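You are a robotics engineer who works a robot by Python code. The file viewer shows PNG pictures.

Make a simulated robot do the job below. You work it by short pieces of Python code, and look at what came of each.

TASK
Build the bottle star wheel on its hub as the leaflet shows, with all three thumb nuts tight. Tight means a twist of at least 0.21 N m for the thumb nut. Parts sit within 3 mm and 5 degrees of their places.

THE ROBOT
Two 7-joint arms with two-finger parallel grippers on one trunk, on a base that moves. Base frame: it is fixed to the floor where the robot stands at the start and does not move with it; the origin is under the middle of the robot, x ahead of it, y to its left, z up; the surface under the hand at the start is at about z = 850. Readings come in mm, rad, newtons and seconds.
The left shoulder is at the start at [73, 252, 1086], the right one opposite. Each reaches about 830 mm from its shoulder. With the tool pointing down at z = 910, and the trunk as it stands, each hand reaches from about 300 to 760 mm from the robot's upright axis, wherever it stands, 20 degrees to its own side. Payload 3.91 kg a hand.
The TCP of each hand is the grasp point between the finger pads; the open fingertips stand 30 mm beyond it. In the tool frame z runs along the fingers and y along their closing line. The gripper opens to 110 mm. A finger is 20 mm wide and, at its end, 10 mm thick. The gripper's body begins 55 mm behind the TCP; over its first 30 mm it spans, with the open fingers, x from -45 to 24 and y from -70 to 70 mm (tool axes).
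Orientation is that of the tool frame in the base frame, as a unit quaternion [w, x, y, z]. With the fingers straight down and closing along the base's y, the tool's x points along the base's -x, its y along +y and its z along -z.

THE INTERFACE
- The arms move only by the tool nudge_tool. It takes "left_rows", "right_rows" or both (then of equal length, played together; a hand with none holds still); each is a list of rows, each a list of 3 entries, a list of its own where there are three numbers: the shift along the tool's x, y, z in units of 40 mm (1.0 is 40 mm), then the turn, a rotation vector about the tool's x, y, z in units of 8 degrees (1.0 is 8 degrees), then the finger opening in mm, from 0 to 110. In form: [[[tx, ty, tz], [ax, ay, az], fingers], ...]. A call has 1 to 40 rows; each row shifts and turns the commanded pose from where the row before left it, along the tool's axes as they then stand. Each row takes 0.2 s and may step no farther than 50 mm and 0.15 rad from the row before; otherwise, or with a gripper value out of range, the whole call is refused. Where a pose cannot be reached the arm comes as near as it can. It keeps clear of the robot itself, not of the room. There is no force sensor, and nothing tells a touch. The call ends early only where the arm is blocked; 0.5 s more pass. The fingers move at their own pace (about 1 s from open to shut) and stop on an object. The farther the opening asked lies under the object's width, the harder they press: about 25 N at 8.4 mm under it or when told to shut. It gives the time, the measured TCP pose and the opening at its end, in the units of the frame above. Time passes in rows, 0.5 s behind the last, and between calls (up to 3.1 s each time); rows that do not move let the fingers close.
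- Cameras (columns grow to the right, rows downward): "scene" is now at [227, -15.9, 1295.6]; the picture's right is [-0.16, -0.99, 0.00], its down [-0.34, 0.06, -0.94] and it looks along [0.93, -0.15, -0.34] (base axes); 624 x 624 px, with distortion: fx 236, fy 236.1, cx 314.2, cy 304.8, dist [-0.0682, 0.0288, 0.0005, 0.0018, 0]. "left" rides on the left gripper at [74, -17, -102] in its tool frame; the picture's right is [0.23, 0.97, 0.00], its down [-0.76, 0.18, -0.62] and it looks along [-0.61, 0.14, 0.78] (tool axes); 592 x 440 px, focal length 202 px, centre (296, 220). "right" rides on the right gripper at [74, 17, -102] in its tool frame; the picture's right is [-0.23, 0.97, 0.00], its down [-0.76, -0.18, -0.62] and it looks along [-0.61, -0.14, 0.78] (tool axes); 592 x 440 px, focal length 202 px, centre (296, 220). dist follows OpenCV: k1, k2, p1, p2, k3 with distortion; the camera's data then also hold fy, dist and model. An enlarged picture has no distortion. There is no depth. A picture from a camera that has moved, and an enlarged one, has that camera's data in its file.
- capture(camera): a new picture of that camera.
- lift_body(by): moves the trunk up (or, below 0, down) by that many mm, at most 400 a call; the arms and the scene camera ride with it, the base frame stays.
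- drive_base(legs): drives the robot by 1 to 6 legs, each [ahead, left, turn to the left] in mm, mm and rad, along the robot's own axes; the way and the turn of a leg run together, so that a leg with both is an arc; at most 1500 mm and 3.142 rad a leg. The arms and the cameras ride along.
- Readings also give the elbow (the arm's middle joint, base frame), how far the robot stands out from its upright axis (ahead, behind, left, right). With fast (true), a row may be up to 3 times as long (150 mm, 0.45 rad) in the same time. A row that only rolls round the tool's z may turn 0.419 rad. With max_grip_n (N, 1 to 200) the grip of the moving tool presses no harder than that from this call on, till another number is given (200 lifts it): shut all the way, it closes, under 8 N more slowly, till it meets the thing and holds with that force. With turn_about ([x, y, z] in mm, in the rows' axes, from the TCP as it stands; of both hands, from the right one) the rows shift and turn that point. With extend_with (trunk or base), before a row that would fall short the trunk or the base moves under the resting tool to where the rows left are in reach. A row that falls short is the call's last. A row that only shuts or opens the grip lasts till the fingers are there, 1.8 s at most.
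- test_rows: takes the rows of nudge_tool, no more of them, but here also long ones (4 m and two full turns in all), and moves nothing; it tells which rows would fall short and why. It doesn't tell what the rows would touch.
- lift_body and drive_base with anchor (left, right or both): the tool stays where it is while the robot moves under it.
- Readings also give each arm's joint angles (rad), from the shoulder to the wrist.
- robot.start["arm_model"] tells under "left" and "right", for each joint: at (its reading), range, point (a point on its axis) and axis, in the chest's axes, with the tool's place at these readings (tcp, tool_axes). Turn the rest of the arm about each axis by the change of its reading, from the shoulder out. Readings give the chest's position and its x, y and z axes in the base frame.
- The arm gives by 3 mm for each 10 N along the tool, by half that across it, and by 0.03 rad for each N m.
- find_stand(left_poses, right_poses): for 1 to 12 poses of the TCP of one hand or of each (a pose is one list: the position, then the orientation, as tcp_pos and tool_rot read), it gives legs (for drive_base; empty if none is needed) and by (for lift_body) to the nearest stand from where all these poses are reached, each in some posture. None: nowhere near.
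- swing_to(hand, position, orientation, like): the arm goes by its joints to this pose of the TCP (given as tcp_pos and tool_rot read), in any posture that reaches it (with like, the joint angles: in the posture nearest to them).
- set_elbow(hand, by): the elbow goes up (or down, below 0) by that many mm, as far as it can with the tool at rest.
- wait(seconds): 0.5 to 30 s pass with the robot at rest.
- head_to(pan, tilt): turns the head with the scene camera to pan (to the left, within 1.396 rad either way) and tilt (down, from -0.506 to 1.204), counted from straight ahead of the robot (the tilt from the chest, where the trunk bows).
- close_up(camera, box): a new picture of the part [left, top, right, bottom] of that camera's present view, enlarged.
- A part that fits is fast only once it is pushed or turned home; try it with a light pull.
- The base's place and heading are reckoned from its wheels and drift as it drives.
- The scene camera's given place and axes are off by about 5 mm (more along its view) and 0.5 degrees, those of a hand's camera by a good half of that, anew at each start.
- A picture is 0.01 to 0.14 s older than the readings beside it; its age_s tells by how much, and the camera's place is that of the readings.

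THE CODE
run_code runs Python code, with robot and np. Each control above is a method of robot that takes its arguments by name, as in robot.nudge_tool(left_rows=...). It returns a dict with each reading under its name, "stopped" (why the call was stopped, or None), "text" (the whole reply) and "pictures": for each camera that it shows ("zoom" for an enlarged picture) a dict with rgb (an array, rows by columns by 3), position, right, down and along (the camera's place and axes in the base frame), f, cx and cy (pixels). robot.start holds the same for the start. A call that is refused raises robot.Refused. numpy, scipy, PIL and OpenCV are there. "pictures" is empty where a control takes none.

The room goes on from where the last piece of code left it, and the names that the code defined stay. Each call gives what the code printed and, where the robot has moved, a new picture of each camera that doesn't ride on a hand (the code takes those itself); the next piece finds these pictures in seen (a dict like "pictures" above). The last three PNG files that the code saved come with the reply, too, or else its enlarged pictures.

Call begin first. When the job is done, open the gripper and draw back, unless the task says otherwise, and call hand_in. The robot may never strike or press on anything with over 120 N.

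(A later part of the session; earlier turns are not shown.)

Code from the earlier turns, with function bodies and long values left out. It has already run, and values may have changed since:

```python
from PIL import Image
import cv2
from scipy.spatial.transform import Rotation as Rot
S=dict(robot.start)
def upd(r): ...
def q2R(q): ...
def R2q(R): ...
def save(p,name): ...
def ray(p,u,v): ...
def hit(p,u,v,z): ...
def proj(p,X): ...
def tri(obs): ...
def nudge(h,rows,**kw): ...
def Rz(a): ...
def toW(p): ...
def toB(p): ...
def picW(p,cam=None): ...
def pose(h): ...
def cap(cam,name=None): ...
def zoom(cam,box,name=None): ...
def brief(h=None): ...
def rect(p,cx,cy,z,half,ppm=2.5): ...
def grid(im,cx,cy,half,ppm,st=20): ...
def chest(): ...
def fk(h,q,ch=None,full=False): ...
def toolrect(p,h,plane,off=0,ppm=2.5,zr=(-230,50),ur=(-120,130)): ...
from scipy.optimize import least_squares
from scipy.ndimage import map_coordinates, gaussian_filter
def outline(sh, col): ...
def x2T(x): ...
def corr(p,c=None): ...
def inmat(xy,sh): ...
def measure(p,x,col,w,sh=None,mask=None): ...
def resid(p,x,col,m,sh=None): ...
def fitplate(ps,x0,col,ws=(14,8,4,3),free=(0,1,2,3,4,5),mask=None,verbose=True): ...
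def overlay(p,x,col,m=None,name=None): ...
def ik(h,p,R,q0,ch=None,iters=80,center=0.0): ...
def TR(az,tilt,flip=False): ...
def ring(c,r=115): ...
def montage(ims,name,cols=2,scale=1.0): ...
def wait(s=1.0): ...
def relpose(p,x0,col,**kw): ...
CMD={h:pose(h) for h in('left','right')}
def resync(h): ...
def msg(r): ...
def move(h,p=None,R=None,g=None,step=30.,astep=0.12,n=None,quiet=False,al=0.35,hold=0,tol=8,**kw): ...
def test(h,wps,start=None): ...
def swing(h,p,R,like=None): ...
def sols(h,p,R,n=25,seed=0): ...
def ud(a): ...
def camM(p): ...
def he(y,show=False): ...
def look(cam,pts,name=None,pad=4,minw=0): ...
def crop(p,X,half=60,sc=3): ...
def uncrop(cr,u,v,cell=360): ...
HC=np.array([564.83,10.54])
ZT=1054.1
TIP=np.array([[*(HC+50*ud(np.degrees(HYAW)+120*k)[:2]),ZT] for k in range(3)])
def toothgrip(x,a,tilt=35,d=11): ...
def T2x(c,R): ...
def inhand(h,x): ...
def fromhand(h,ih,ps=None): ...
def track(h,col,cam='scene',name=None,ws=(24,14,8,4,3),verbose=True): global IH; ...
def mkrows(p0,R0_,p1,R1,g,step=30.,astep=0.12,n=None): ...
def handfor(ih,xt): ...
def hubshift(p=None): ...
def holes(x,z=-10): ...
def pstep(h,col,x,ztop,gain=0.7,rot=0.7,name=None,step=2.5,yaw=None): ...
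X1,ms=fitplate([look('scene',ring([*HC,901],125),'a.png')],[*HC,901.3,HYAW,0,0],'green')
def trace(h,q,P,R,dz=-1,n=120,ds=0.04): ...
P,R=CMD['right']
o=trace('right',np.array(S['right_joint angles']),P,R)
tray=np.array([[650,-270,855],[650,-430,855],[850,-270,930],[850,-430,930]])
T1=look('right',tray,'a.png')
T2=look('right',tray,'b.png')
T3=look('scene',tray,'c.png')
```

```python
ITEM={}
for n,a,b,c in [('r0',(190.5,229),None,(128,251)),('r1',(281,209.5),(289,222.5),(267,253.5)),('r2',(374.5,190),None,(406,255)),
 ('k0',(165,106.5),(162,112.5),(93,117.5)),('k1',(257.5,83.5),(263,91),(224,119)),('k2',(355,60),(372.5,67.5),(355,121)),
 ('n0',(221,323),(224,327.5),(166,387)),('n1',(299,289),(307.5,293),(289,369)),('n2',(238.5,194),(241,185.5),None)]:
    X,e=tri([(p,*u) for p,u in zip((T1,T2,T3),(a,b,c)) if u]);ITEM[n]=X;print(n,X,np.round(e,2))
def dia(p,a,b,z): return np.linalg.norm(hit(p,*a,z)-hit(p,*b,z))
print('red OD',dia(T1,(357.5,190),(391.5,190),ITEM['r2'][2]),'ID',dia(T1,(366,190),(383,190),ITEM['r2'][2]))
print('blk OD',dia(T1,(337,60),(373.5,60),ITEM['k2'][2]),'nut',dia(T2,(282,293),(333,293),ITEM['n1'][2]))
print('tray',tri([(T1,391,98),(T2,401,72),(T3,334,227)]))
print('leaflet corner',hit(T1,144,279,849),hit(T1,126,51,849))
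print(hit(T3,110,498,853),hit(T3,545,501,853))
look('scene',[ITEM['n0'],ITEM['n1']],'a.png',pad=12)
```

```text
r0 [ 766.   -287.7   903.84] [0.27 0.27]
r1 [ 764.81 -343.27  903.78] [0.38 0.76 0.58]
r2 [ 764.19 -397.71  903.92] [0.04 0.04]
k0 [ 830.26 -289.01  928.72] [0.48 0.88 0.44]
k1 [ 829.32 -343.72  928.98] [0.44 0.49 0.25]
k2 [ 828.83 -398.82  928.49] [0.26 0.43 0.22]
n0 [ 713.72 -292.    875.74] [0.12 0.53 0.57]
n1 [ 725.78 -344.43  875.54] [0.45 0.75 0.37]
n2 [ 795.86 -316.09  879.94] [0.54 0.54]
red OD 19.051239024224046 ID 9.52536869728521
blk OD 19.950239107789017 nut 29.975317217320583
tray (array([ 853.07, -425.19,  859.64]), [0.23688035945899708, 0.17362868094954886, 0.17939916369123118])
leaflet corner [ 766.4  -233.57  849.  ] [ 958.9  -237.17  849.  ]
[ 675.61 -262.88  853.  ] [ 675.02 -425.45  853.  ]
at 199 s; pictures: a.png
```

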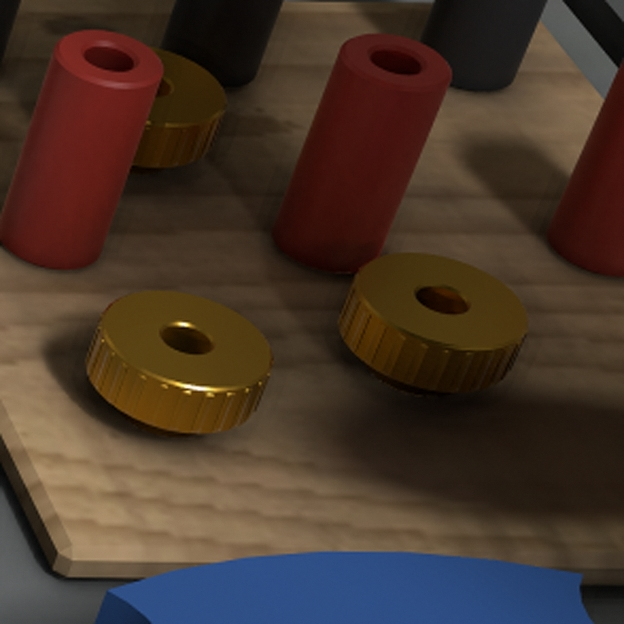

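```python
def handboxes(h):
    g=S[h+'_finger_gap']/2
    return [((-11,g-0.5,-55),(11,g+15,31)),((-11,-g-15,-55),(11,-g+0.5,31)),((-25,-59,-100),(25,59,-53)),((-46,-30,-102),(-24,30,-58)),((-45,-45,-235),(45,45,-100))]
def occluded(cam,X,hands=('left','right')):
    occ=np.zeros(len(X),bool)
    for h in hands:
        P,R=pose(h);o=R.T@(cam-P);D=(X-P)@R-o
        for lo,hi in handboxes(h):
            with np.errstate(divide='ignore',invalid='ignore'):
                t1=(np.array(lo)-o)/D;t2=(np.array(hi)-o)/D
            tn=np.minimum(t1,t2).max(1);tf=np.maximum(t1,t2).min(1)
            occ|=(tn<tf)&(tn<1.0)&(tf>0.02)
    return occ
def tubepts(p,x,Lh,r=10.,rb=4.9):
    b=x[:3];R=Rot.from_rotvec([x[3],x[4],0]).as_matrix();o=R.T@(p['position']-b)
    d=np.hypot(o[0],o[1]);a0=np.arctan2(o[1],o[0]);da=np.arccos(min(0.99,r/d));P=[];N=[];T=[]
    for s in(-1,1):
        a=a0+s*da;n=np.array([np.cos(a),np.sin(a),0])
        for z in np.linspace(2,Lh-2,20): P.append(r*n+[0,0,z]);N.append(n);T.append([0,0,1])
    for a in np.linspace(-1.3,1.3,16):
        n=np.array([np.cos(a0+a),np.sin(a0+a),0]);t=[-n[1],n[0],0]
        P.append(r*n+[0,0,0.7]);N.append(n-[0,0,1]);T.append(t)
        P.append(-(r-0.3)*n+[0,0,Lh-0.3]);N.append(-n+[0,0,1]);T.append(t)
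    for a in np.arange(16)*np.pi/8:
        n=np.array([np.cos(a),np.sin(a),0]);P.append(rb*n+[0,0,Lh]);N.append(-n);T.append([-n[1],n[0],0])
    return np.array(P)@R.T+b,np.array(N)@R.T,np.array(T,float)@R.T
def tubemeas(p,x,Lh,col,wmm,occ=True):
    X,N,T=tubepts(p,x,Lh);uv=proj(p,X);tv=proj(p,X+0.2*T)-uv
    nv=np.c_[tv[:,1],-tv[:,0]];nv/=np.linalg.norm(nv,axis=1)[:,None]
    nv*=np.sign(np.einsum('ij,ij->i',nv,proj(p,X+0.2*N)-uv))[:,None]
    ppm=p['f']/((x[:3]-p['position'])@p['along']);w=max(2.5,wmm*ppm)
    im=gaussian_filter(p['rgb'].astype(float),(0.9,0.9,0));H,W=im.shape[:2]
    ss=np.arange(-w-2,w+2.01,0.25);U=uv[:,0,None]+nv[:,0,None]*ss;V=uv[:,1,None]+nv[:,1,None]*ss
    ok=(U.min(1)>1)&(U.max(1)<W-2)&(V.min(1)>1)&(V.max(1)<H-2)
    if occ: ok&=~occluded(p['position'],X+0.6*N)
    pr=np.stack([map_coordinates(im[...,c],[V-.5,U-.5],order=1,mode='nearest') for c in range(3)],-1)
    gd=pr[:,:-8]-pr[:,8:]
    if col=='red': g=gd[...,0]-(gd[...,1]+gd[...,2])/2
    else:
        g=np.linalg.norm(gd,axis=2);g[-16:]=gd[-16:].sum(2)/1.7
    s2=ss[4:-4];i=g.argmax(1);gm=g.max(1);ok&=(i>0)&(i<len(s2)-1)&(gm>3)
    wt=np.clip(g-0.6*gm[:,None],0,None)*(np.abs(s2[None]-s2[i][:,None])<2.5)
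    d=(wt*s2).sum(1)/np.maximum(wt.sum(1),1e-9)
    return dict(ok=ok,uv=(uv+nv*d[:,None])[ok],nv=nv[ok],ppm=ppm)
def fittube(ps,x0,Lh,col,ws=(3,1.8,1,0.6),occ=True,verbose=True,ptilt=3.):
    x=np.array(x0,float)
    for w in ws:
        ms=[tubemeas(p,x,Lh,col,w,occ) for p in ps]
        def f(y): return np.concatenate([np.einsum('ij,ij->i',proj(p,tubepts(p,y,Lh)[0][m['ok']])-m['uv'],m['nv'])/m['ppm'] for p,m in zip(ps,ms) if m['ok'].any()]+[(y-x0)*[.03,.03,.03,ptilt,ptilt]])
        s=least_squares(f,x,loss='cauchy',f_scale=max(0.12,w/6),x_scale=[1,1,1,.02,.02]);x=s.x
    if verbose: print('tube bottom',x[:3],'tilt',np.degrees(x[3:]),'n',[int(m['ok'].sum()) for m in ms],'med %.2f mm'%np.median(np.abs(s.fun)))
    return x,ms
def tubeov(p,x,Lh,m=None):
    im=p['rgb'].copy()
    for u,v in proj(p,tubepts(p,x,Lh)[0]): cv2.circle(im,(int(u),int(v)),1,(255,255,0),-1)
    if m is not None:
        for u,v in m['uv']: cv2.circle(im,(int(u),int(v)),1,(0,255,255),-1)
    return im
TB={}
for n in('r0','r1','r2','k0','k1','k2'):
    Lh=45 if n[0]=='r' else 70
    TB[n],ms=fittube([T1,T3],np.r_[ITEM[n]-[0,0,Lh],0,0],Lh,'red' if n[0]=='r' else 'black',ws=(1.5,1,.6),occ=False)
montage([tubeov(p,TB['k2'],70,m) for p,m in zip([T1,T3],ms)],'a.png')
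def tubegrip(b,hg,az,tilt=55,d=15):
    R=TR(az,tilt,True);return np.array(b[:3],float)+[0,0,hg]-d*R[:,2],R
for k,az in((0,100),(1,15),(2,50)):
    test('right',[tubegrip([600,-250,1090],30,40),tubegrip([*TIP[k,:2],1090],30,az),tubegrip([*TIP[k,:2],901],30,az)])
test('right',[tubegrip(TB['r2'],30,0)]);test('right',[tubegrip(TB['k0'],45,15)]);test('right',[tubegrip(TB['k2'],45,0)]);
```

```text
tube bottom [ 766.35 -287.99  858.87] tilt [-0.17 -1.04] n [87, 88] med 0.16 mm
tube bottom [ 765.47 -343.34  858.77] tilt [-0.73 -0.79] n [88, 84] med 0.13 mm
tube bottom [ 764.84 -398.27  858.82] tilt [-0.72 -1.14] n [88, 84] med 0.17 mm
tube bottom [ 831.12 -288.8   858.78] tilt [ 0.03 -0.38] n [88, 87] med 0.13 mm
tube bottom [ 830.37 -343.89  858.81] tilt [-0.05 -0.45] n [88, 79] med 0.11 mm
tube bottom [ 829.43 -398.92  858.89] tilt [-0.15 -0.39] n [85, 83] med 0.12 mm
11 every row is in reach
11 every row is in reach
8 every row is in reach
2 every row is in reach
2 every row is in reach
2 every row is in reach
at 199 s; pictures: scene, a.png
```

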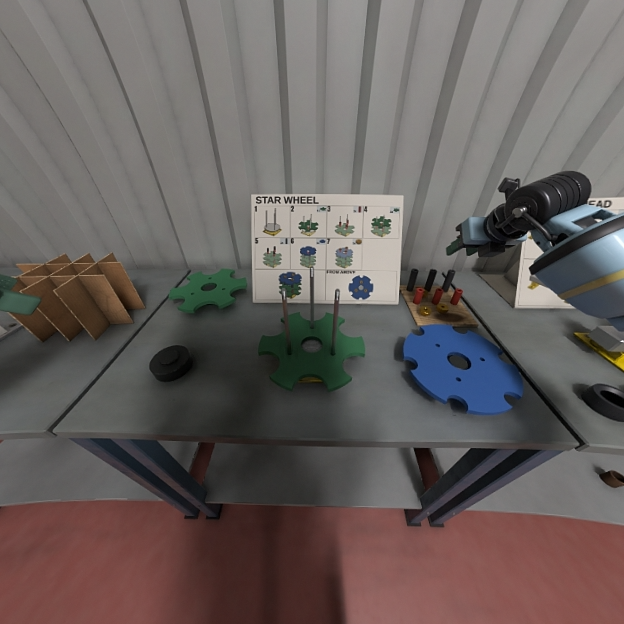

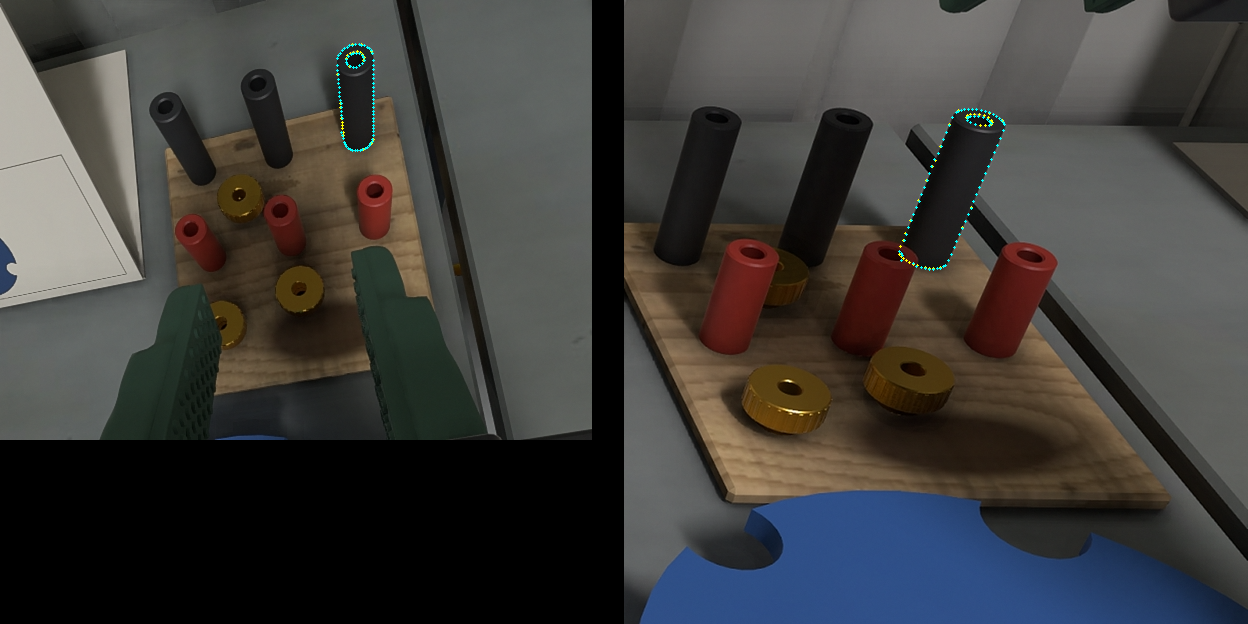

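```python
TP={'red':dict(r=10.,rb=4.9,cb=0.7,rt=9.7,dL=0.),'black':dict(r=10.,rb=4.9,cb=0.7,rt=9.7,dL=0.)}
def tubepts(p,x,Lh):
    tp=TP['red' if Lh<50 else 'black'];r,rb,cb,rt=tp['r'],tp['rb'],tp['cb'],tp['rt'];Lh=Lh+tp['dL']
    b=x[:3];R=Rot.from_rotvec([x[3],x[4],0]).as_matrix();o=R.T@(p['position']-b)
    d=np.hypot(o[0],o[1]);a0=np.arctan2(o[1],o[0]);da=np.arccos(min(0.99,r/d));P=[];N=[];T=[]
    for s in(-1,1):
        a=a0+s*da;n=np.array([np.cos(a),np.sin(a),0])
        for z in np.linspace(2,Lh-2,20): P.append(r*n+[0,0,z]);N.append(n);T.append([0,0,1])
    for a in np.linspace(-1.3,1.3,16):
        n=np.array([np.cos(a0+a),np.sin(a0+a),0]);t=[-n[1],n[0],0]
        P.append(r*n+[0,0,cb]);N.append(n-[0,0,1]);T.append(t)
        P.append(-rt*n+[0,0,Lh-0.3]);N.append(-n+[0,0,1]);T.append(t)
    for a in np.arange(16)*np.pi/8:
        n=np.array([np.cos(a),np.sin(a),0]);P.append(rb*n+[0,0,Lh]);N.append(-n);T.append([-n[1],n[0],0])
    return np.array(P)@R.T+b,np.array(N)@R.T,np.array(T,float)@R.T
for col,ns,Lh in(('red',['r0','r1','r2'],45),('black',['k0','k1','k2'],70)):
    ks=['r','rb','cb','rt','dL']
    MS={n:[tubemeas(p,TB[n],Lh,col,0.8,False) for p in(T1,T3)] for n in ns}
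    def f(y):
        TP[col].update(zip(ks,y[:5]));o=[]
        for j,n in enumerate(ns):
            xx=np.r_[y[5+2*j:7+2*j],858.8,0,0]
            o+=[np.einsum('ij,ij->i',proj(p,tubepts(p,xx,Lh)[0][m['ok']])-m['uv'],m['nv'])/m['ppm'] for p,m in zip((T1,T3),MS[n])]
        return np.concatenate(o)
    s=least_squares(f,np.r_[[TP[col][k] for k in ks],np.concatenate([TB[n][:2] for n in ns])],loss='cauchy',f_scale=0.1);f(s.x)
    print(col,s.x,np.median(np.abs(s.fun)))
    for j,n in enumerate(ns): TB[n]=np.r_[s.x[5+2*j:7+2*j],858.8,0,0]
gp,gR=tubegrip(TB['r1'],30,0)
move('right',gp+[-45,0,70],gR,g=38);move('right',gp+[-30,0,20],gR,step=15);brief('right')
p=look('right',[TB['r1'][:3],TB['r1'][:3]+[0,0,45]],'a.png',pad=30)
x,ms=fittube([p],TB['r1'],45,'red');cap('right','b.png');
```

```text
red [   9.7     4.81    0.98    9.76   -0.13  765.66 -287.9   764.93 -342.79  764.02 -397.79] 0.14690821370494003
black [   9.85    4.5     1.01   10.02   -0.44  830.69 -288.82  829.88 -343.79  829.06 -398.77] 0.06772675461617914
right at [ 705.97 -341.82  968.  ] err [-1.67  0.98  0.6 ] ang [-0.26  0.3  -0.11] gap 38.0 t 200.3
right at [ 723.66 -343.4   919.6 ] err [ 1.02 -0.61  2.2 ] ang [-0.15 -0.25 -0.13] gap 38.0 t 201.7
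right [ 723.66 -343.4   919.6 ] z [ 0.82 -0.   -0.57] x [0.57 0.   0.82] gap 38.0 j [ 1.54  0.79 -0.85  1.52 -2.51  0.99  0.63] elb [ 293.68 -472.61  965.6 ]
tube bottom [ 764.1  -343.51  861.85] tilt [ 0.18 -0.96] n [83] med 0.05 mm
at 202 s; pictures: scene, a.png, b.png
```

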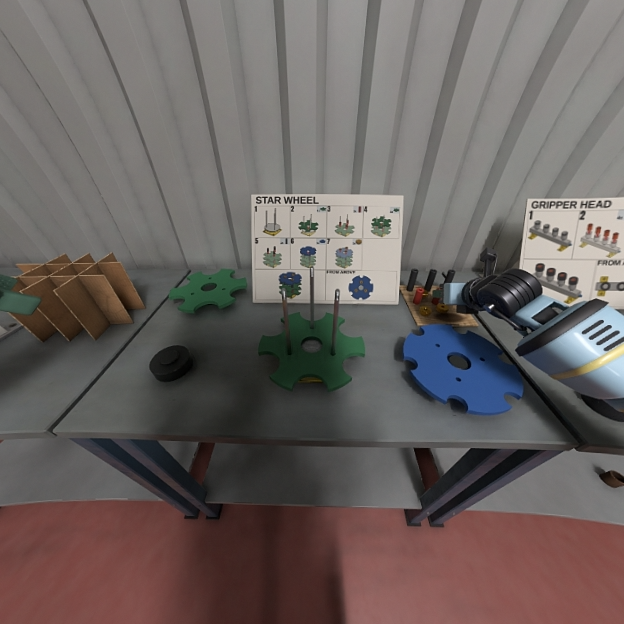

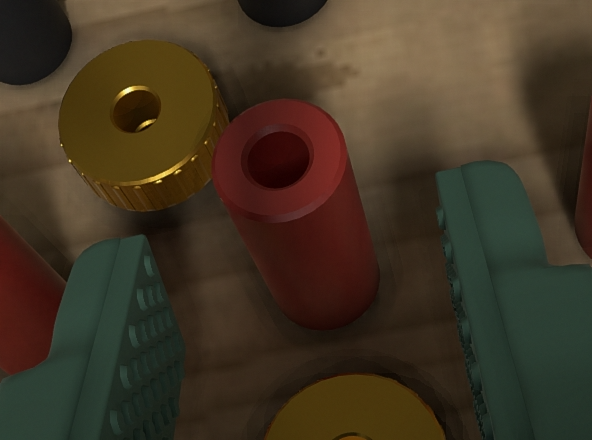

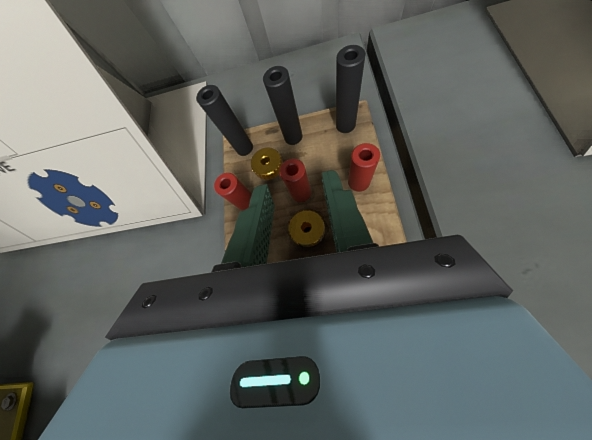

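```python
def refit(col,Lh,p,x):
    ks=['r','rb','cb','rt'];TP[col]['dL']=0.
    m=tubemeas(p,x,Lh,col,0.8,True)
    def f(y):
        TP[col].update(zip(ks,y[:4]));xx=np.r_[y[4:6],858.8,0,0]
        return np.einsum('ij,ij->i',proj(p,tubepts(p,xx,Lh)[0][m['ok']])-m['uv'],m['nv'])/m['ppm']
    s=least_squares(f,np.r_[[TP[col][k] for k in ks],x[:2]],loss='cauchy',f_scale=0.1);f(s.x);print(s.x,np.median(np.abs(s.fun)))
refit('red',45,p,x)
upd(robot.set_elbow(hand='right',by=90.));brief('right')
move('right',gp+[-8,0,5],gR,step=8);move('right',gp,gR,step=4)
cap('right','a.png')
move('right',g=0,al=0,hold=2)
move('right',CMD['right'][0]+[0,0,15],step=5,al=0)
move('right',CMD['right'][0]+[-10,0,70],step=20)
def t_in(h,x):
    P,R=pose(h);return R.T@(x[:3]-P),R.T@Rot.from_rotvec([x[3],x[4],0]).as_matrix()[:,2]
def t_out(h,ih,ps=None):
    P,R=ps or pose(h);n=R@ih[1];ax=np.cross([0,0,1],n);return np.r_[P+R@ih[0],ax[:2]]
IT0=(gR.T@(TB['r1'][:3]-gp),gR.T@np.array([0,0,1.]))
x0=t_out('right',IT0);p=look('right',[x0[:3],x0[:3]+[0,0,45]],pad=25)
x,ms=fittube([p],x0,45,'red');IT=t_in('right',x);print(IT,IT0);Image.fromarray(tubeov(p,x,45,ms[0])).save('b.png')
```

```text
[   9.9     4.67    1.7     9.96  765.19 -343.28] 0.04657188743815982
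right [ 722.72 -342.71  918.5 ] z [ 0.82 -0.   -0.57] x [ 0.57 -0.    0.82] gap 38.0 j [ 1.96  0.91 -1.5   1.52 -2.4   0.79  0.94] elb [ 300.08 -492.8  1048.3 ]
right at [ 745.76 -342.05  902.4 ] err [ 1.11  0.74 -0.  ] ang [-0.16 -0.2  -0.11] gap 38.0 t 204.8
right at [ 753.08 -343.75  896.9 ] err [ 0.44 -0.96 -0.5 ] ang [ 0.38 -0.25 -0.11] gap 38.0 t 205.7
right at [ 753.4  -342.43  898.8 ] err [0.6  0.7  1.57] ang [ 0.23 -0.11  0.45] gap 18.7 t 206.7
right at [ 752.54 -343.22  912.3 ] err [-0.26 -0.09  0.07] ang [ 0.23 -0.11  0.45] gap 18.7 t 207.8
right at [ 744.7  -345.21  982.8 ] err [ 1.9  -2.08  0.57] ang [0.19 0.04 0.46] gap 18.7 t 209.4
tube bottom [ 758.13 -343.66  941.84] tilt [0.44 0.19] n [48] med 0.03 mm
(array([-25.88,  -1.21,  34.49]), array([ 0.82,  0.  , -0.57])) (array([-24.57,  -0.  ,  32.21]), array([ 0.82,  0.  , -0.57]))
at 209 s; pictures: scene, a.png, b.png
```

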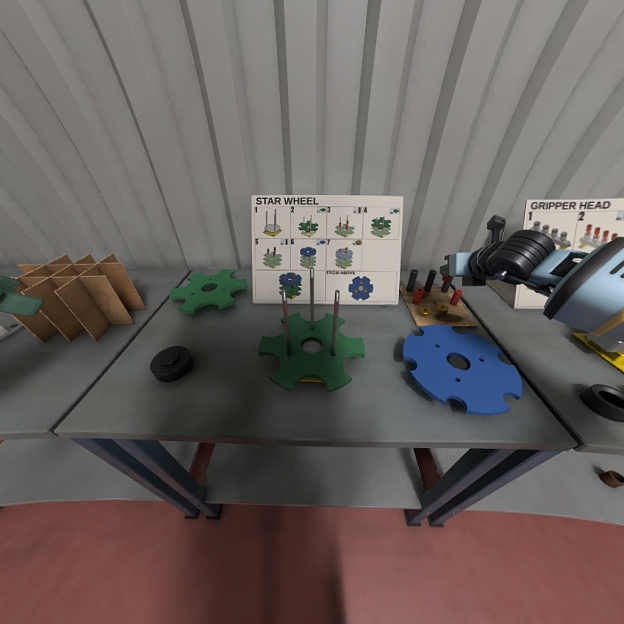

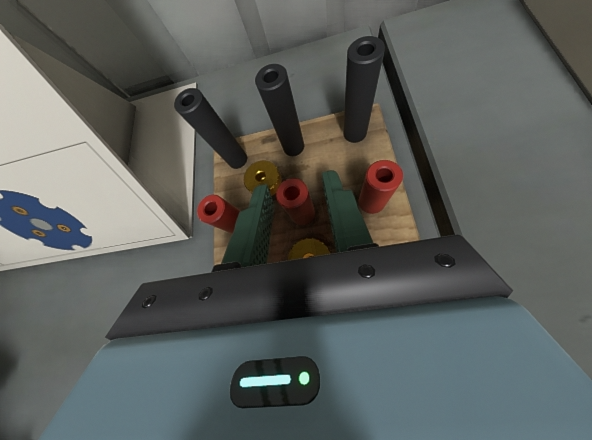

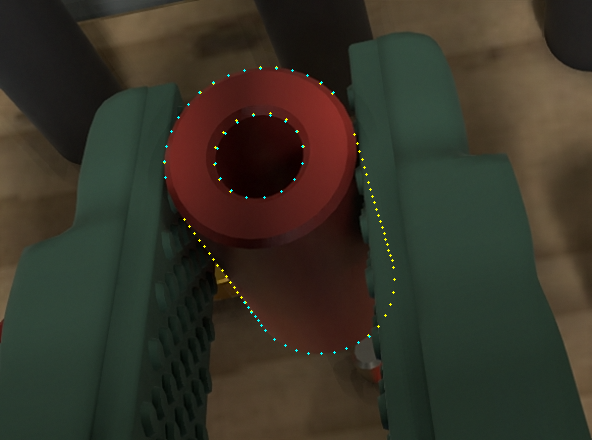

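```python
OBS=(np.array([575,185,1050.]),TR(-90,73,True))
test('left',[([520,280,1100],TR(-60,55,True)),OBS])
move('left',[520,280,1100],TR(-60,55,True),g=110);move('left',*OBS);brief('left')
def thand(ih,b,az,tilt=55):
    R=TR(az,tilt,True);n=R@ih[1];ax=np.cross(n,[0,0,1]);R=Rot.from_rotvec(ax).as_matrix()@R
    return np.array(b,float)-R@ih[0],R
move('right',*thand(IT,[660,-280,1075],40))
move('right',*thand(IT,[615,-60,1085],100))
move('right',*thand(IT,[*TIP[0,:2],1066],100),step=15);brief('right')
cap('left','a.png');cap('right','b.png');
```

```text
5 every row is in reach
left at [ 518.8   279.97 1098.6 ] err [-1.2  -0.03 -1.4 ] ang [ 0.16 -0.03 -0.07] gap 110.3 t 211.3
left at [ 575.4   185.83 1050.6 ] err [0.4  0.83 0.6 ] ang [-0.1  -0.04  0.23] gap 110.3 t 213.4
left [ 575.4   185.83 1050.6 ] z [ 0.   -0.96 -0.29] x [ 0.   -0.29  0.96] gap 110.3 j [ 1.87  0.89 -1.13  1.48 -0.63  1.15 -1.16] elb [ 302.8   493.35 1038.8 ]
right at [ 649.91 -288.01 1115.3 ] err [-0.42  1.58 -0.63] ang [ 0.06 -0.2   0.18] gap 18.7 t 215.4
right at [ 616.84  -73.62 1124.7 ] err [-1.63 -0.45 -1.23] ang [ 0.05  0.04 -0.04] gap 18.7 t 218.0
right at [ 617.77   -3.94 1105.4 ] err [-0.52 -0.56 -1.53] ang [0.1  0.13 0.  ] gap 18.7 t 219.7
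right [ 617.77   -3.94 1105.4 ] z [-0.14  0.81 -0.57] x [-0.1   0.56  0.82] gap 18.7 j [ 2.15  0.28 -1.18  0.98 -0.94  1.4  -0.99] elb [ 399.41 -314.1  1108.2 ]
at 220 s; pictures: scene, a.png, b.png
```

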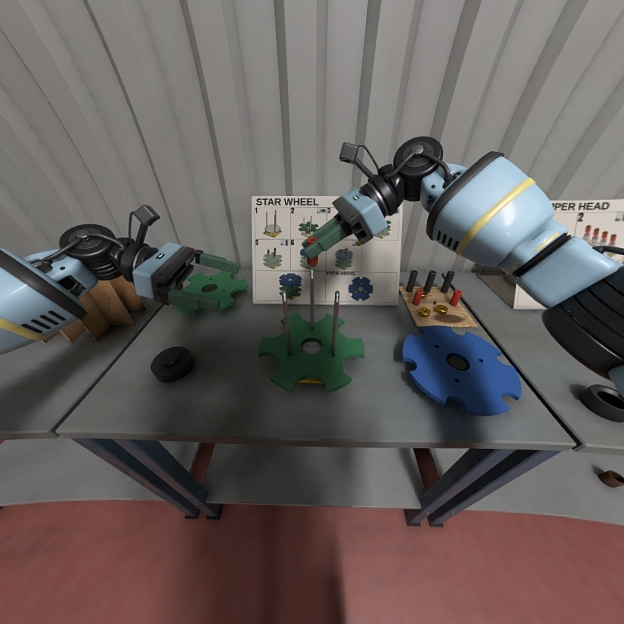

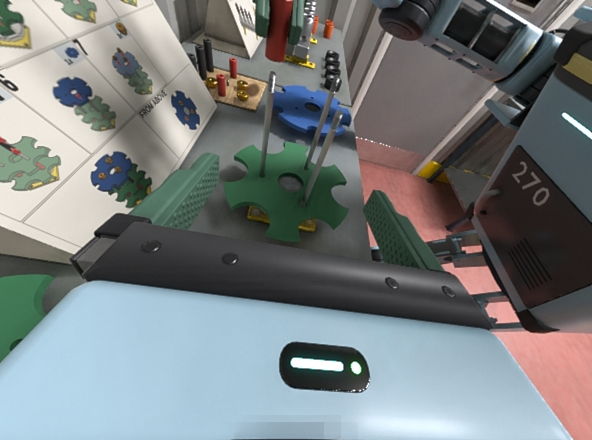

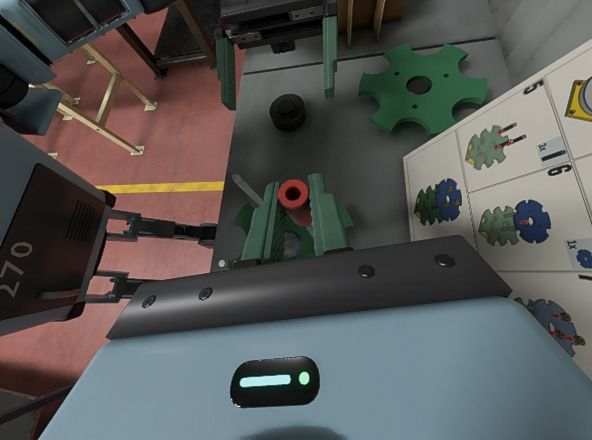

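```python
XREF=X1.copy();REFCOL='green'
def camfix(cam):
    """rigid correction of this camera's present pose, from the seated plate"""
    p=look(cam,ring(XREF,118))
    x,ms=fitplate([p],XREF,REFCOL,ws=(8,4,3),verbose=False,mask=lambda L,uv:~occluded(p['position'],L@x2T(XREF)[1].T+XREF[:3]))
    c,R=x2T(x);c0,R0_=x2T(XREF);dR=R0_@R.T;t=c0-dR@c
    print(cam,'fix at tips',dR@np.r_[HC,ZT]+t-np.r_[HC,ZT],'n',len(ms[0]['idx']))
    return dR,t
def apfix(p,fx):
    if fx is None: return p
    q=dict(p);q['position']=fx[0]@p['position']+fx[1]
    for k in('right','down','along'): q[k]=fx[0]@p[k]
    return q
FIX={'left':camfix('left'),'scene':None,'right':None};camfix('scene')
def tmeas(k,Lh,col,cams=('left','scene'),name=None,ws=(2.5,1.5,.8,.6),verbose=True):
    global IT
    x0=t_out('right',IT)
    ps=[apfix(look(c,[x0[:3]-[0,0,20],x0[:3]+[0,0,Lh]],pad=14),FIX[c]) for c in cams]
    x,ms=fittube(ps,x0,Lh,col,ws=ws,verbose=verbose)
    if name:
        ims=[tubeov(p,x,Lh,m) for p,m in zip(ps,ms)]
        for im,p in zip(ims,ps):
            u,v=proj(p,TIP[k])[0];cv2.drawMarker(im,(int(u),int(v)),(255,0,255),cv2.MARKER_CROSS,14,1)
        montage(ims,name)
    return x
x=tmeas(0,45,'red',name='a.png');print(x[:3]-TIP[0],t_out('right',IT)[:3]-TIP[0])
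```

```text
left fix at tips [-0.73 -0.85  0.06] n 227
scene fix at tips [-0.02 -0.02  0.15] n 244
tube bottom [ 614.92    8.76 1065.35] tilt [-0.14  1.25] n [26, 55] med 0.06 mm
[ 0.09 -1.03 11.25] [-0.61 -0.49 10.4 ]
at 220 s; pictures: a.png
```

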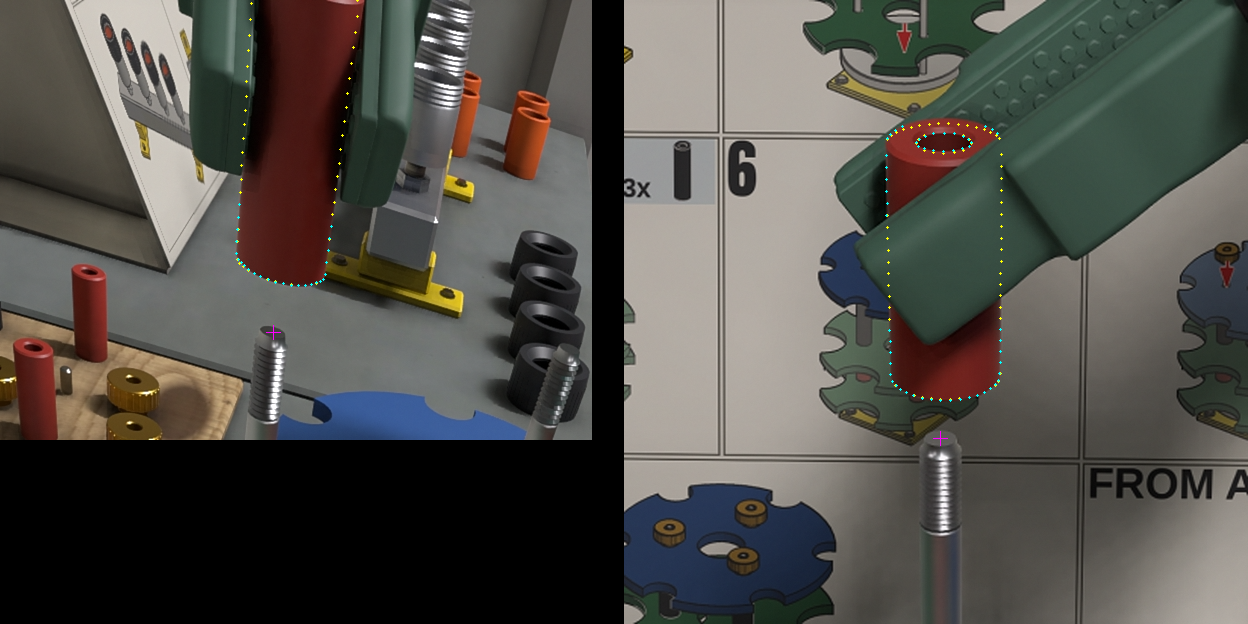

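```python
def tstep(k,x,z,Lh,col,gain=0.7,rot=0.,cams=('left','scene'),name=None,step=2.5):
    global IT
    P,R=CMD['right'];dR=Rot.from_rotvec(-rot*np.r_[x[3:],0]).as_matrix()
    d=np.r_[(TIP[k,:2]-x[:2])*gain,z-x[2]]
    move('right',x[:3]+d+dR@(P-x[:3]),dR@R,al=0,step=step,quiet=True)
    x=tmeas(k,Lh,col,cams,name,verbose=False)
    ih=t_in('right',x)
    print('off',x[:2]-TIP[k,:2],'z %.1f'%x[2],'tilt',np.degrees(x[3:]),'slip',ih[0]-IT[0],'hand err',pose('right')[0]-CMD['right'][0])
    return x
IT=t_in('right',x)
x=tstep(0,x,1059,45,'red',rot=0.5)
for i in range(4):
    x=tstep(0,x,1056.5,45,'red')
    if np.linalg.norm(x[:2]-TIP[0,:2])<0.8: break
x=tstep(0,x,1050,45,'red',gain=0.3,name='a.png')
```

```text
off [-0.71 -0.2 ] z 1060.3 tilt [-0.12  0.59] slip [-1.74 -0.1   0.11] hand err [-1.1   0.71  1.84]
off [ 1.35 -0.78] z 1056.7 tilt [-0.07  0.21] slip [-0.18  1.02 -0.81] hand err [-0.54 -0.39  0.16]
off [ 0.38 -0.46] z 1056.7 tilt [-0.1   0.38] slip [0.24 0.11 0.96] hand err [ 0.55 -2.07  1.02]
off [-0.35 -0.35] z 1050.1 tilt [-0.11  0.75] slip [ 0.44  0.01 -0.21] hand err [-0.04 -1.31  0.29]
at 223 s; pictures: scene, a.png
```

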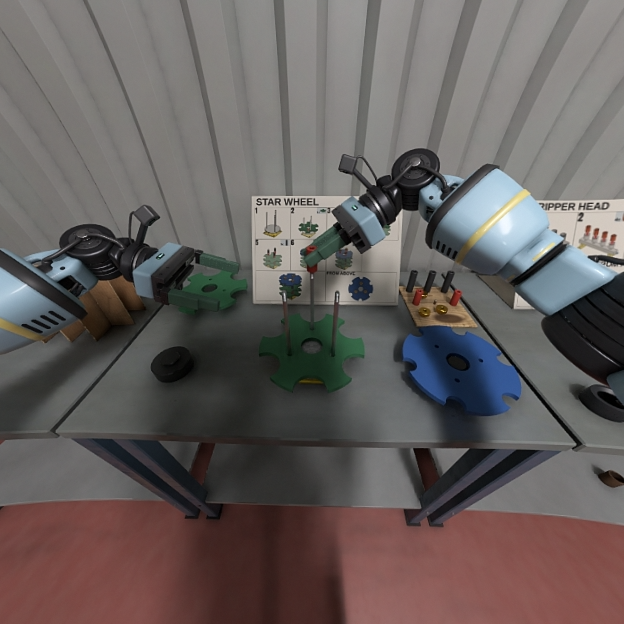

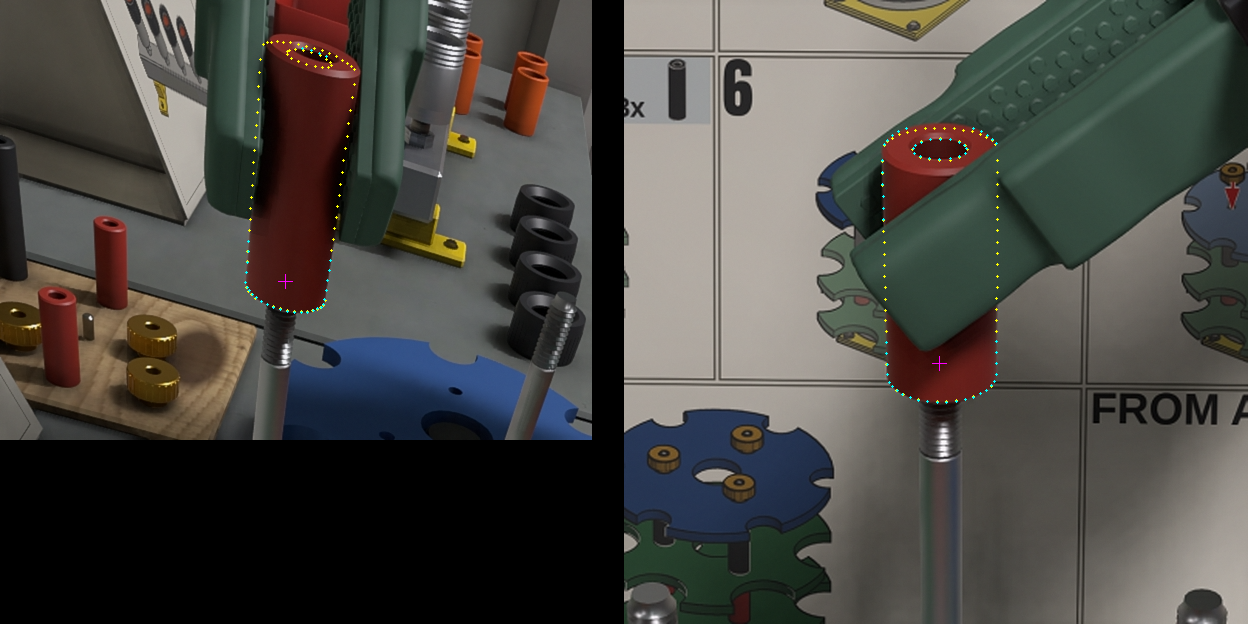

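```python
for z in (1040,1020,995,970):
    x=tstep(0,x,z,45,'red',gain=0.5,step=5,name='a.png')
    if abs(x[2]-z)>4: break
cap('left','b.png');cap('right','c.png');
```

```text
off [-0.52 -0.19] z 1040.2 tilt [-0.16  0.3 ] slip [-0.57  0.77  0.08] hand err [-1.26 -1.06  1.51]
off [0.39 0.42] z 1020.7 tilt [-0.21  0.44] slip [-1.56 -1.   -0.29] hand err [0.93 0.75 2.81]
off [0.32 0.49] z 993.1 tilt [-0.13  0.15] slip [-0.37 -1.17 -0.66] hand err [ 1.37  0.63 -0.33]
off [0.52 0.54] z 972.2 tilt [-0.04  0.14] slip [-1.09 -0.15 -0.67] hand err [0.66 1.16 2.44]
at 229 s; pictures: scene, a.png, b.png, c.png
```

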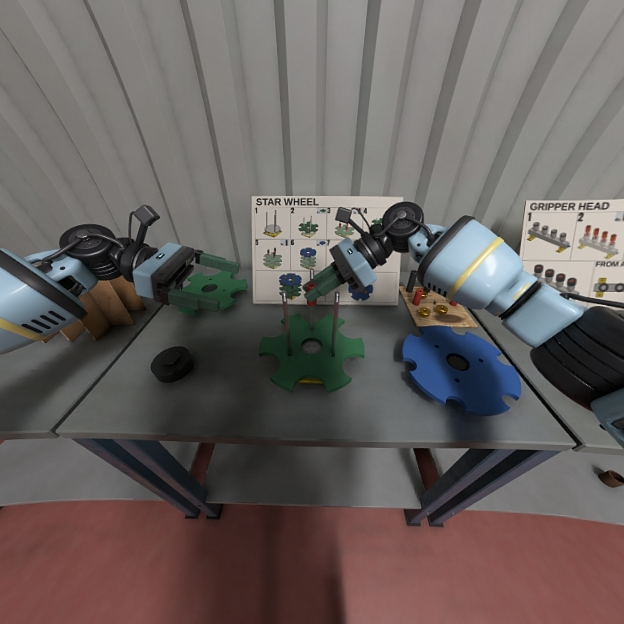

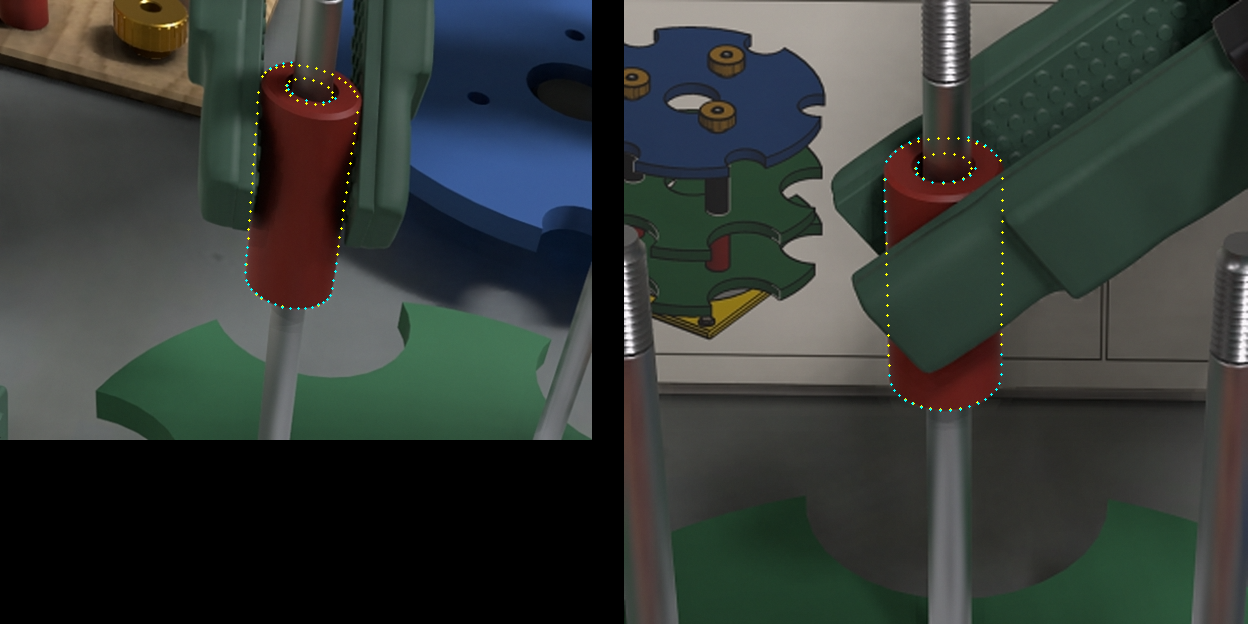

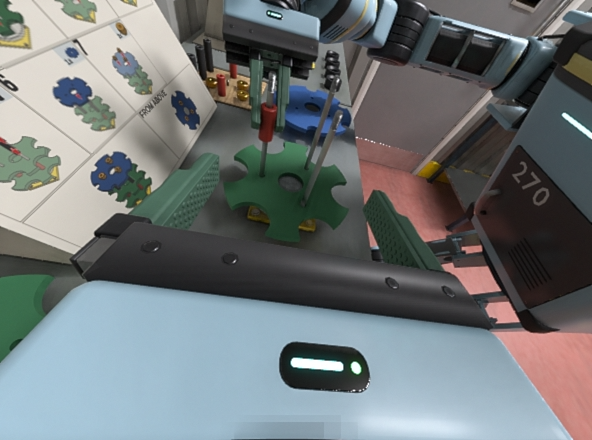

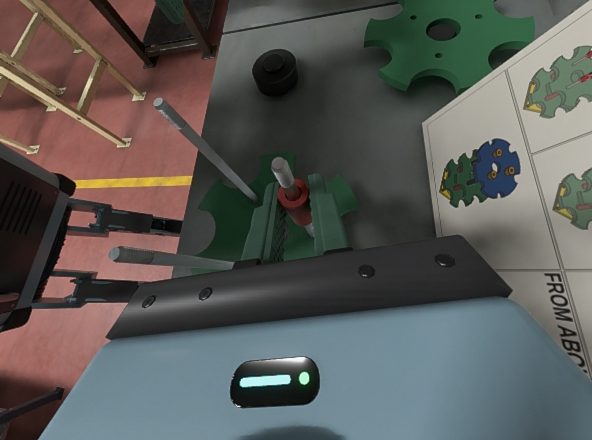

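```python
def tfinish(k,x,zs,zseat,Lh,col,cams=('left','scene')):
    for z in list(zs)+[zseat+5,zseat+0.3]:
        x=tstep(k,x,z,Lh,col,gain=0.5,step=5,cams=cams,name='a.png')
        if abs(x[2]-z)>4.5: raise RuntimeError('spacer does not follow')
    move('right',g=36,al=0,hold=1,quiet=True)
    P,R=CMD['right'];move('right',P-65*R[:,2],step=12)
    P,R=CMD['right'];move('right',[P[0],P[1],1110],step=25)
    return x
x=tfinish(0,x,(945,920),900.9,45,'red');brief('right')
```

```text
off [ 0.2  -0.46] z 943.8 tilt [ 0.03 -0.09] slip [-0.07 -0.51  0.31] hand err [ 1.16 -0.97  0.92]
off [0.01 0.75] z 920.8 tilt [ 0.68 -0.58] slip [ 0.97 -0.19  0.07] hand err [ 0.82 -0.41  0.71]
off [-0.25 -0.07] z 906.2 tilt [ 0.11 -0.12] slip [-1.33 -0.48  0.3 ] hand err [0.62 0.21 2.98]
off [-0.04  0.02] z 900.4 tilt [ 0.55 -0.57] slip [ 1.39 -0.23 -0.68] hand err [ 0.64 -0.42 -0.54]
right at [625.52 -55.78 976.7 ] err [-0.19 -0.46  0.1 ] ang [ 0.    0.18 -0.09] gap 35.9 t 236.6
right at [ 625.56  -55.87 1111.2 ] err [-0.08 -0.39  1.2 ] ang [-0.03  0.07  0.02] gap 35.9 t 238.6
right [ 625.56  -55.87 1111.2 ] z [-0.14  0.81 -0.57] x [-0.11  0.56  0.82] gap 35.9 j [ 2.15  0.35 -1.14  0.96 -0.94  1.49 -1.04] elb [ 393.12 -339.18 1113.1 ]
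at 239 s; pictures: scene, a.png
```

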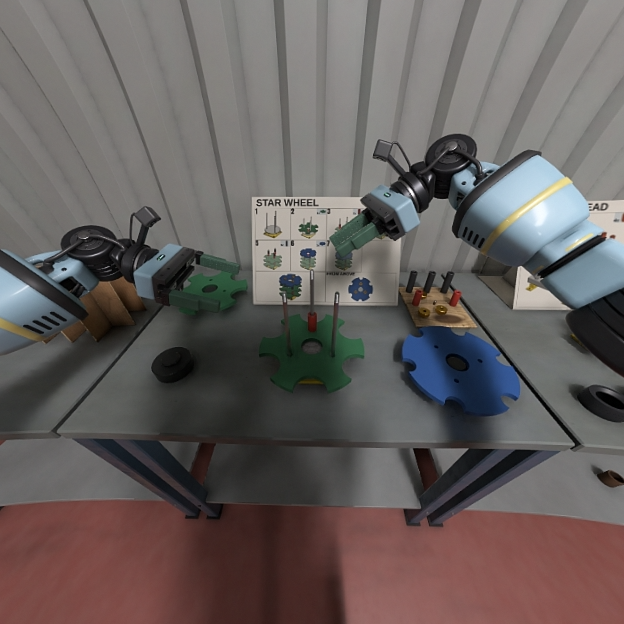

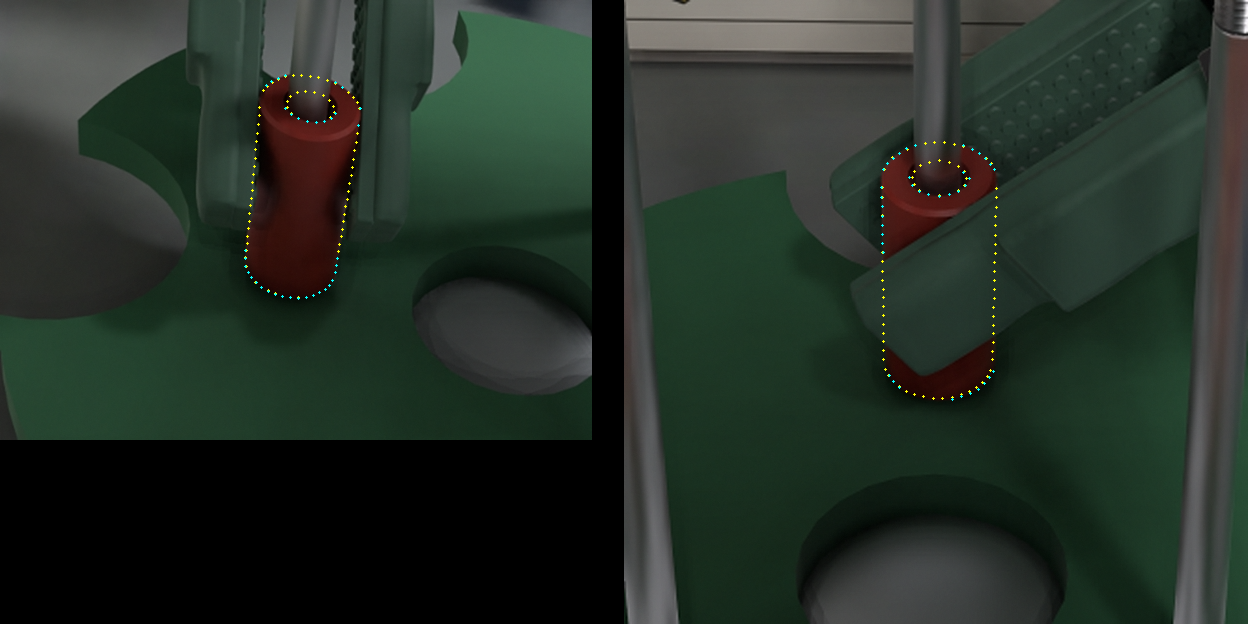

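```python
def tpick(n,az,hg):
    global IT,IT0
    Lh=45 if n[0]=='r' else 70;col='red' if n[0]=='r' else 'black'
    gp,gR=tubegrip(TB[n],hg,az);b=-ud(az)
    move('right',[650,-290,1090],TR(35,55,True),g=38,quiet=True)
    move('right',gp+45*b+[0,0,80],gR,quiet=True)
    el=toW(S['right_elbow'])[2]
    if el<1030: upd(robot.set_elbow(hand='right',by=float(1070-el)))
    move('right',gp+30*b+[0,0,20],gR,step=15)
    p=look('right',[TB[n][:3],TB[n][:3]+[0,0,Lh]],pad=30);x,ms=fittube([p],TB[n],Lh,col)
    if np.linalg.norm(x[:2]-TB[n][:2])>3: raise RuntimeError('spacer not where expected')
    move('right',gp+8*b+[0,0,5],gR,step=8,quiet=True);move('right',gp,gR,step=4)
    move('right',g=0,al=0,hold=2)
    if not 17<S['right_finger_gap']<21: raise RuntimeError('grip')
    move('right',CMD['right'][0]+[0,0,24],step=5,al=0,quiet=True)
    move('right',CMD['right'][0]+15*b+[0,0,70],step=20,quiet=True)
    IT0=(gR.T@(TB[n][:3]-gp),gR.T@np.array([0,0,1.]))
    x0=t_out('right',IT0);q=look('right',[x0[:3],x0[:3]+[0,0,Lh]],pad=25)
    x,ms=fittube([q],x0,Lh,col);IT=t_in('right',x);print(IT,IT0);Image.fromarray(tubeov(q,x,Lh,ms[0])).save('b.png')
    return p
tpick('r0',5,30)
move('right',*thand(IT,[650,-280,1085],25))
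move('right',*thand(IT,[535,-10,1090],15))
move('right',*thand(IT,[*TIP[1,:2],1065],15),step=15);brief('right')
FIX['left']=camfix('left')
cap('left','c.png')
x=tmeas(1,45,'red',cams=('left','right'),name='a.png');print(x[:3]-TIP[1],t_out('right',IT)[:3]-TIP[1])
```

```text
right at [ 723.74 -291.86  915.1 ] err [ 0.21 -0.28 -2.3 ] ang [-0.07 -0.01 -0.07] gap 37.6 t 245.1
tube bottom [ 766.71 -287.34  859.35] tilt [0.03 0.09] n [83] med 0.03 mm
right at [ 752.42 -287.86  897.1 ] err [-0.99  1.11 -0.3 ] ang [-0.07 -0.01 -0.07] gap 37.6 t 247.5
right at [ 752.42 -287.86  897.1 ] err [-0.65  0.72 -0.2 ] ang [-0.04 -0.01 -0.04] gap 18.7 t 248.7
tube bottom [ 752.06 -289.31  953.37] tilt [-0.21  0.08] n [45] med 0.03 mm
(array([-23.21,  -0.29,  31.93]), array([ 0.82, -0.  , -0.57])) (array([-24.57,  -0.  ,  32.21]), array([ 0.82,  0.  , -0.57]))
right at [ 638.5  -286.94 1123.6 ] err [ 0.05 -1.14  1.3 ] ang [-0.14  0.14 -0.15] gap 18.7 t 254.2
right at [ 523.25  -15.92 1127.1 ] err [ 0.63 -2.22 -0.2 ] ang [0.19 0.05 0.42] gap 18.7 t 257.0
right at [ 525.56   50.21 1104.4 ] err [-2.55 -0.29  2.1 ] ang [0.19 0.05 0.42] gap 18.7 t 258.9
right [ 525.56   50.21 1104.4 ] z [ 0.79  0.22 -0.57] x [0.55 0.15 0.82] gap 18.7 j [ 2.37  0.23 -1.46  1.92 -2.22  1.51  1.44] elb [ 390.8  -296.67 1181.1 ]
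left fix at tips [-0.7  -0.71 -0.03] n 215
tube bottom [ 538.1    52.79 1066.08] tilt [0.08 0.02] n [50, 54] med 0.07 mm
[-2.38 -1.42 11.98] [-2.61 -0.08 13.  ]
at 259 s; pictures: scene, b.png, c.png, a.png
```

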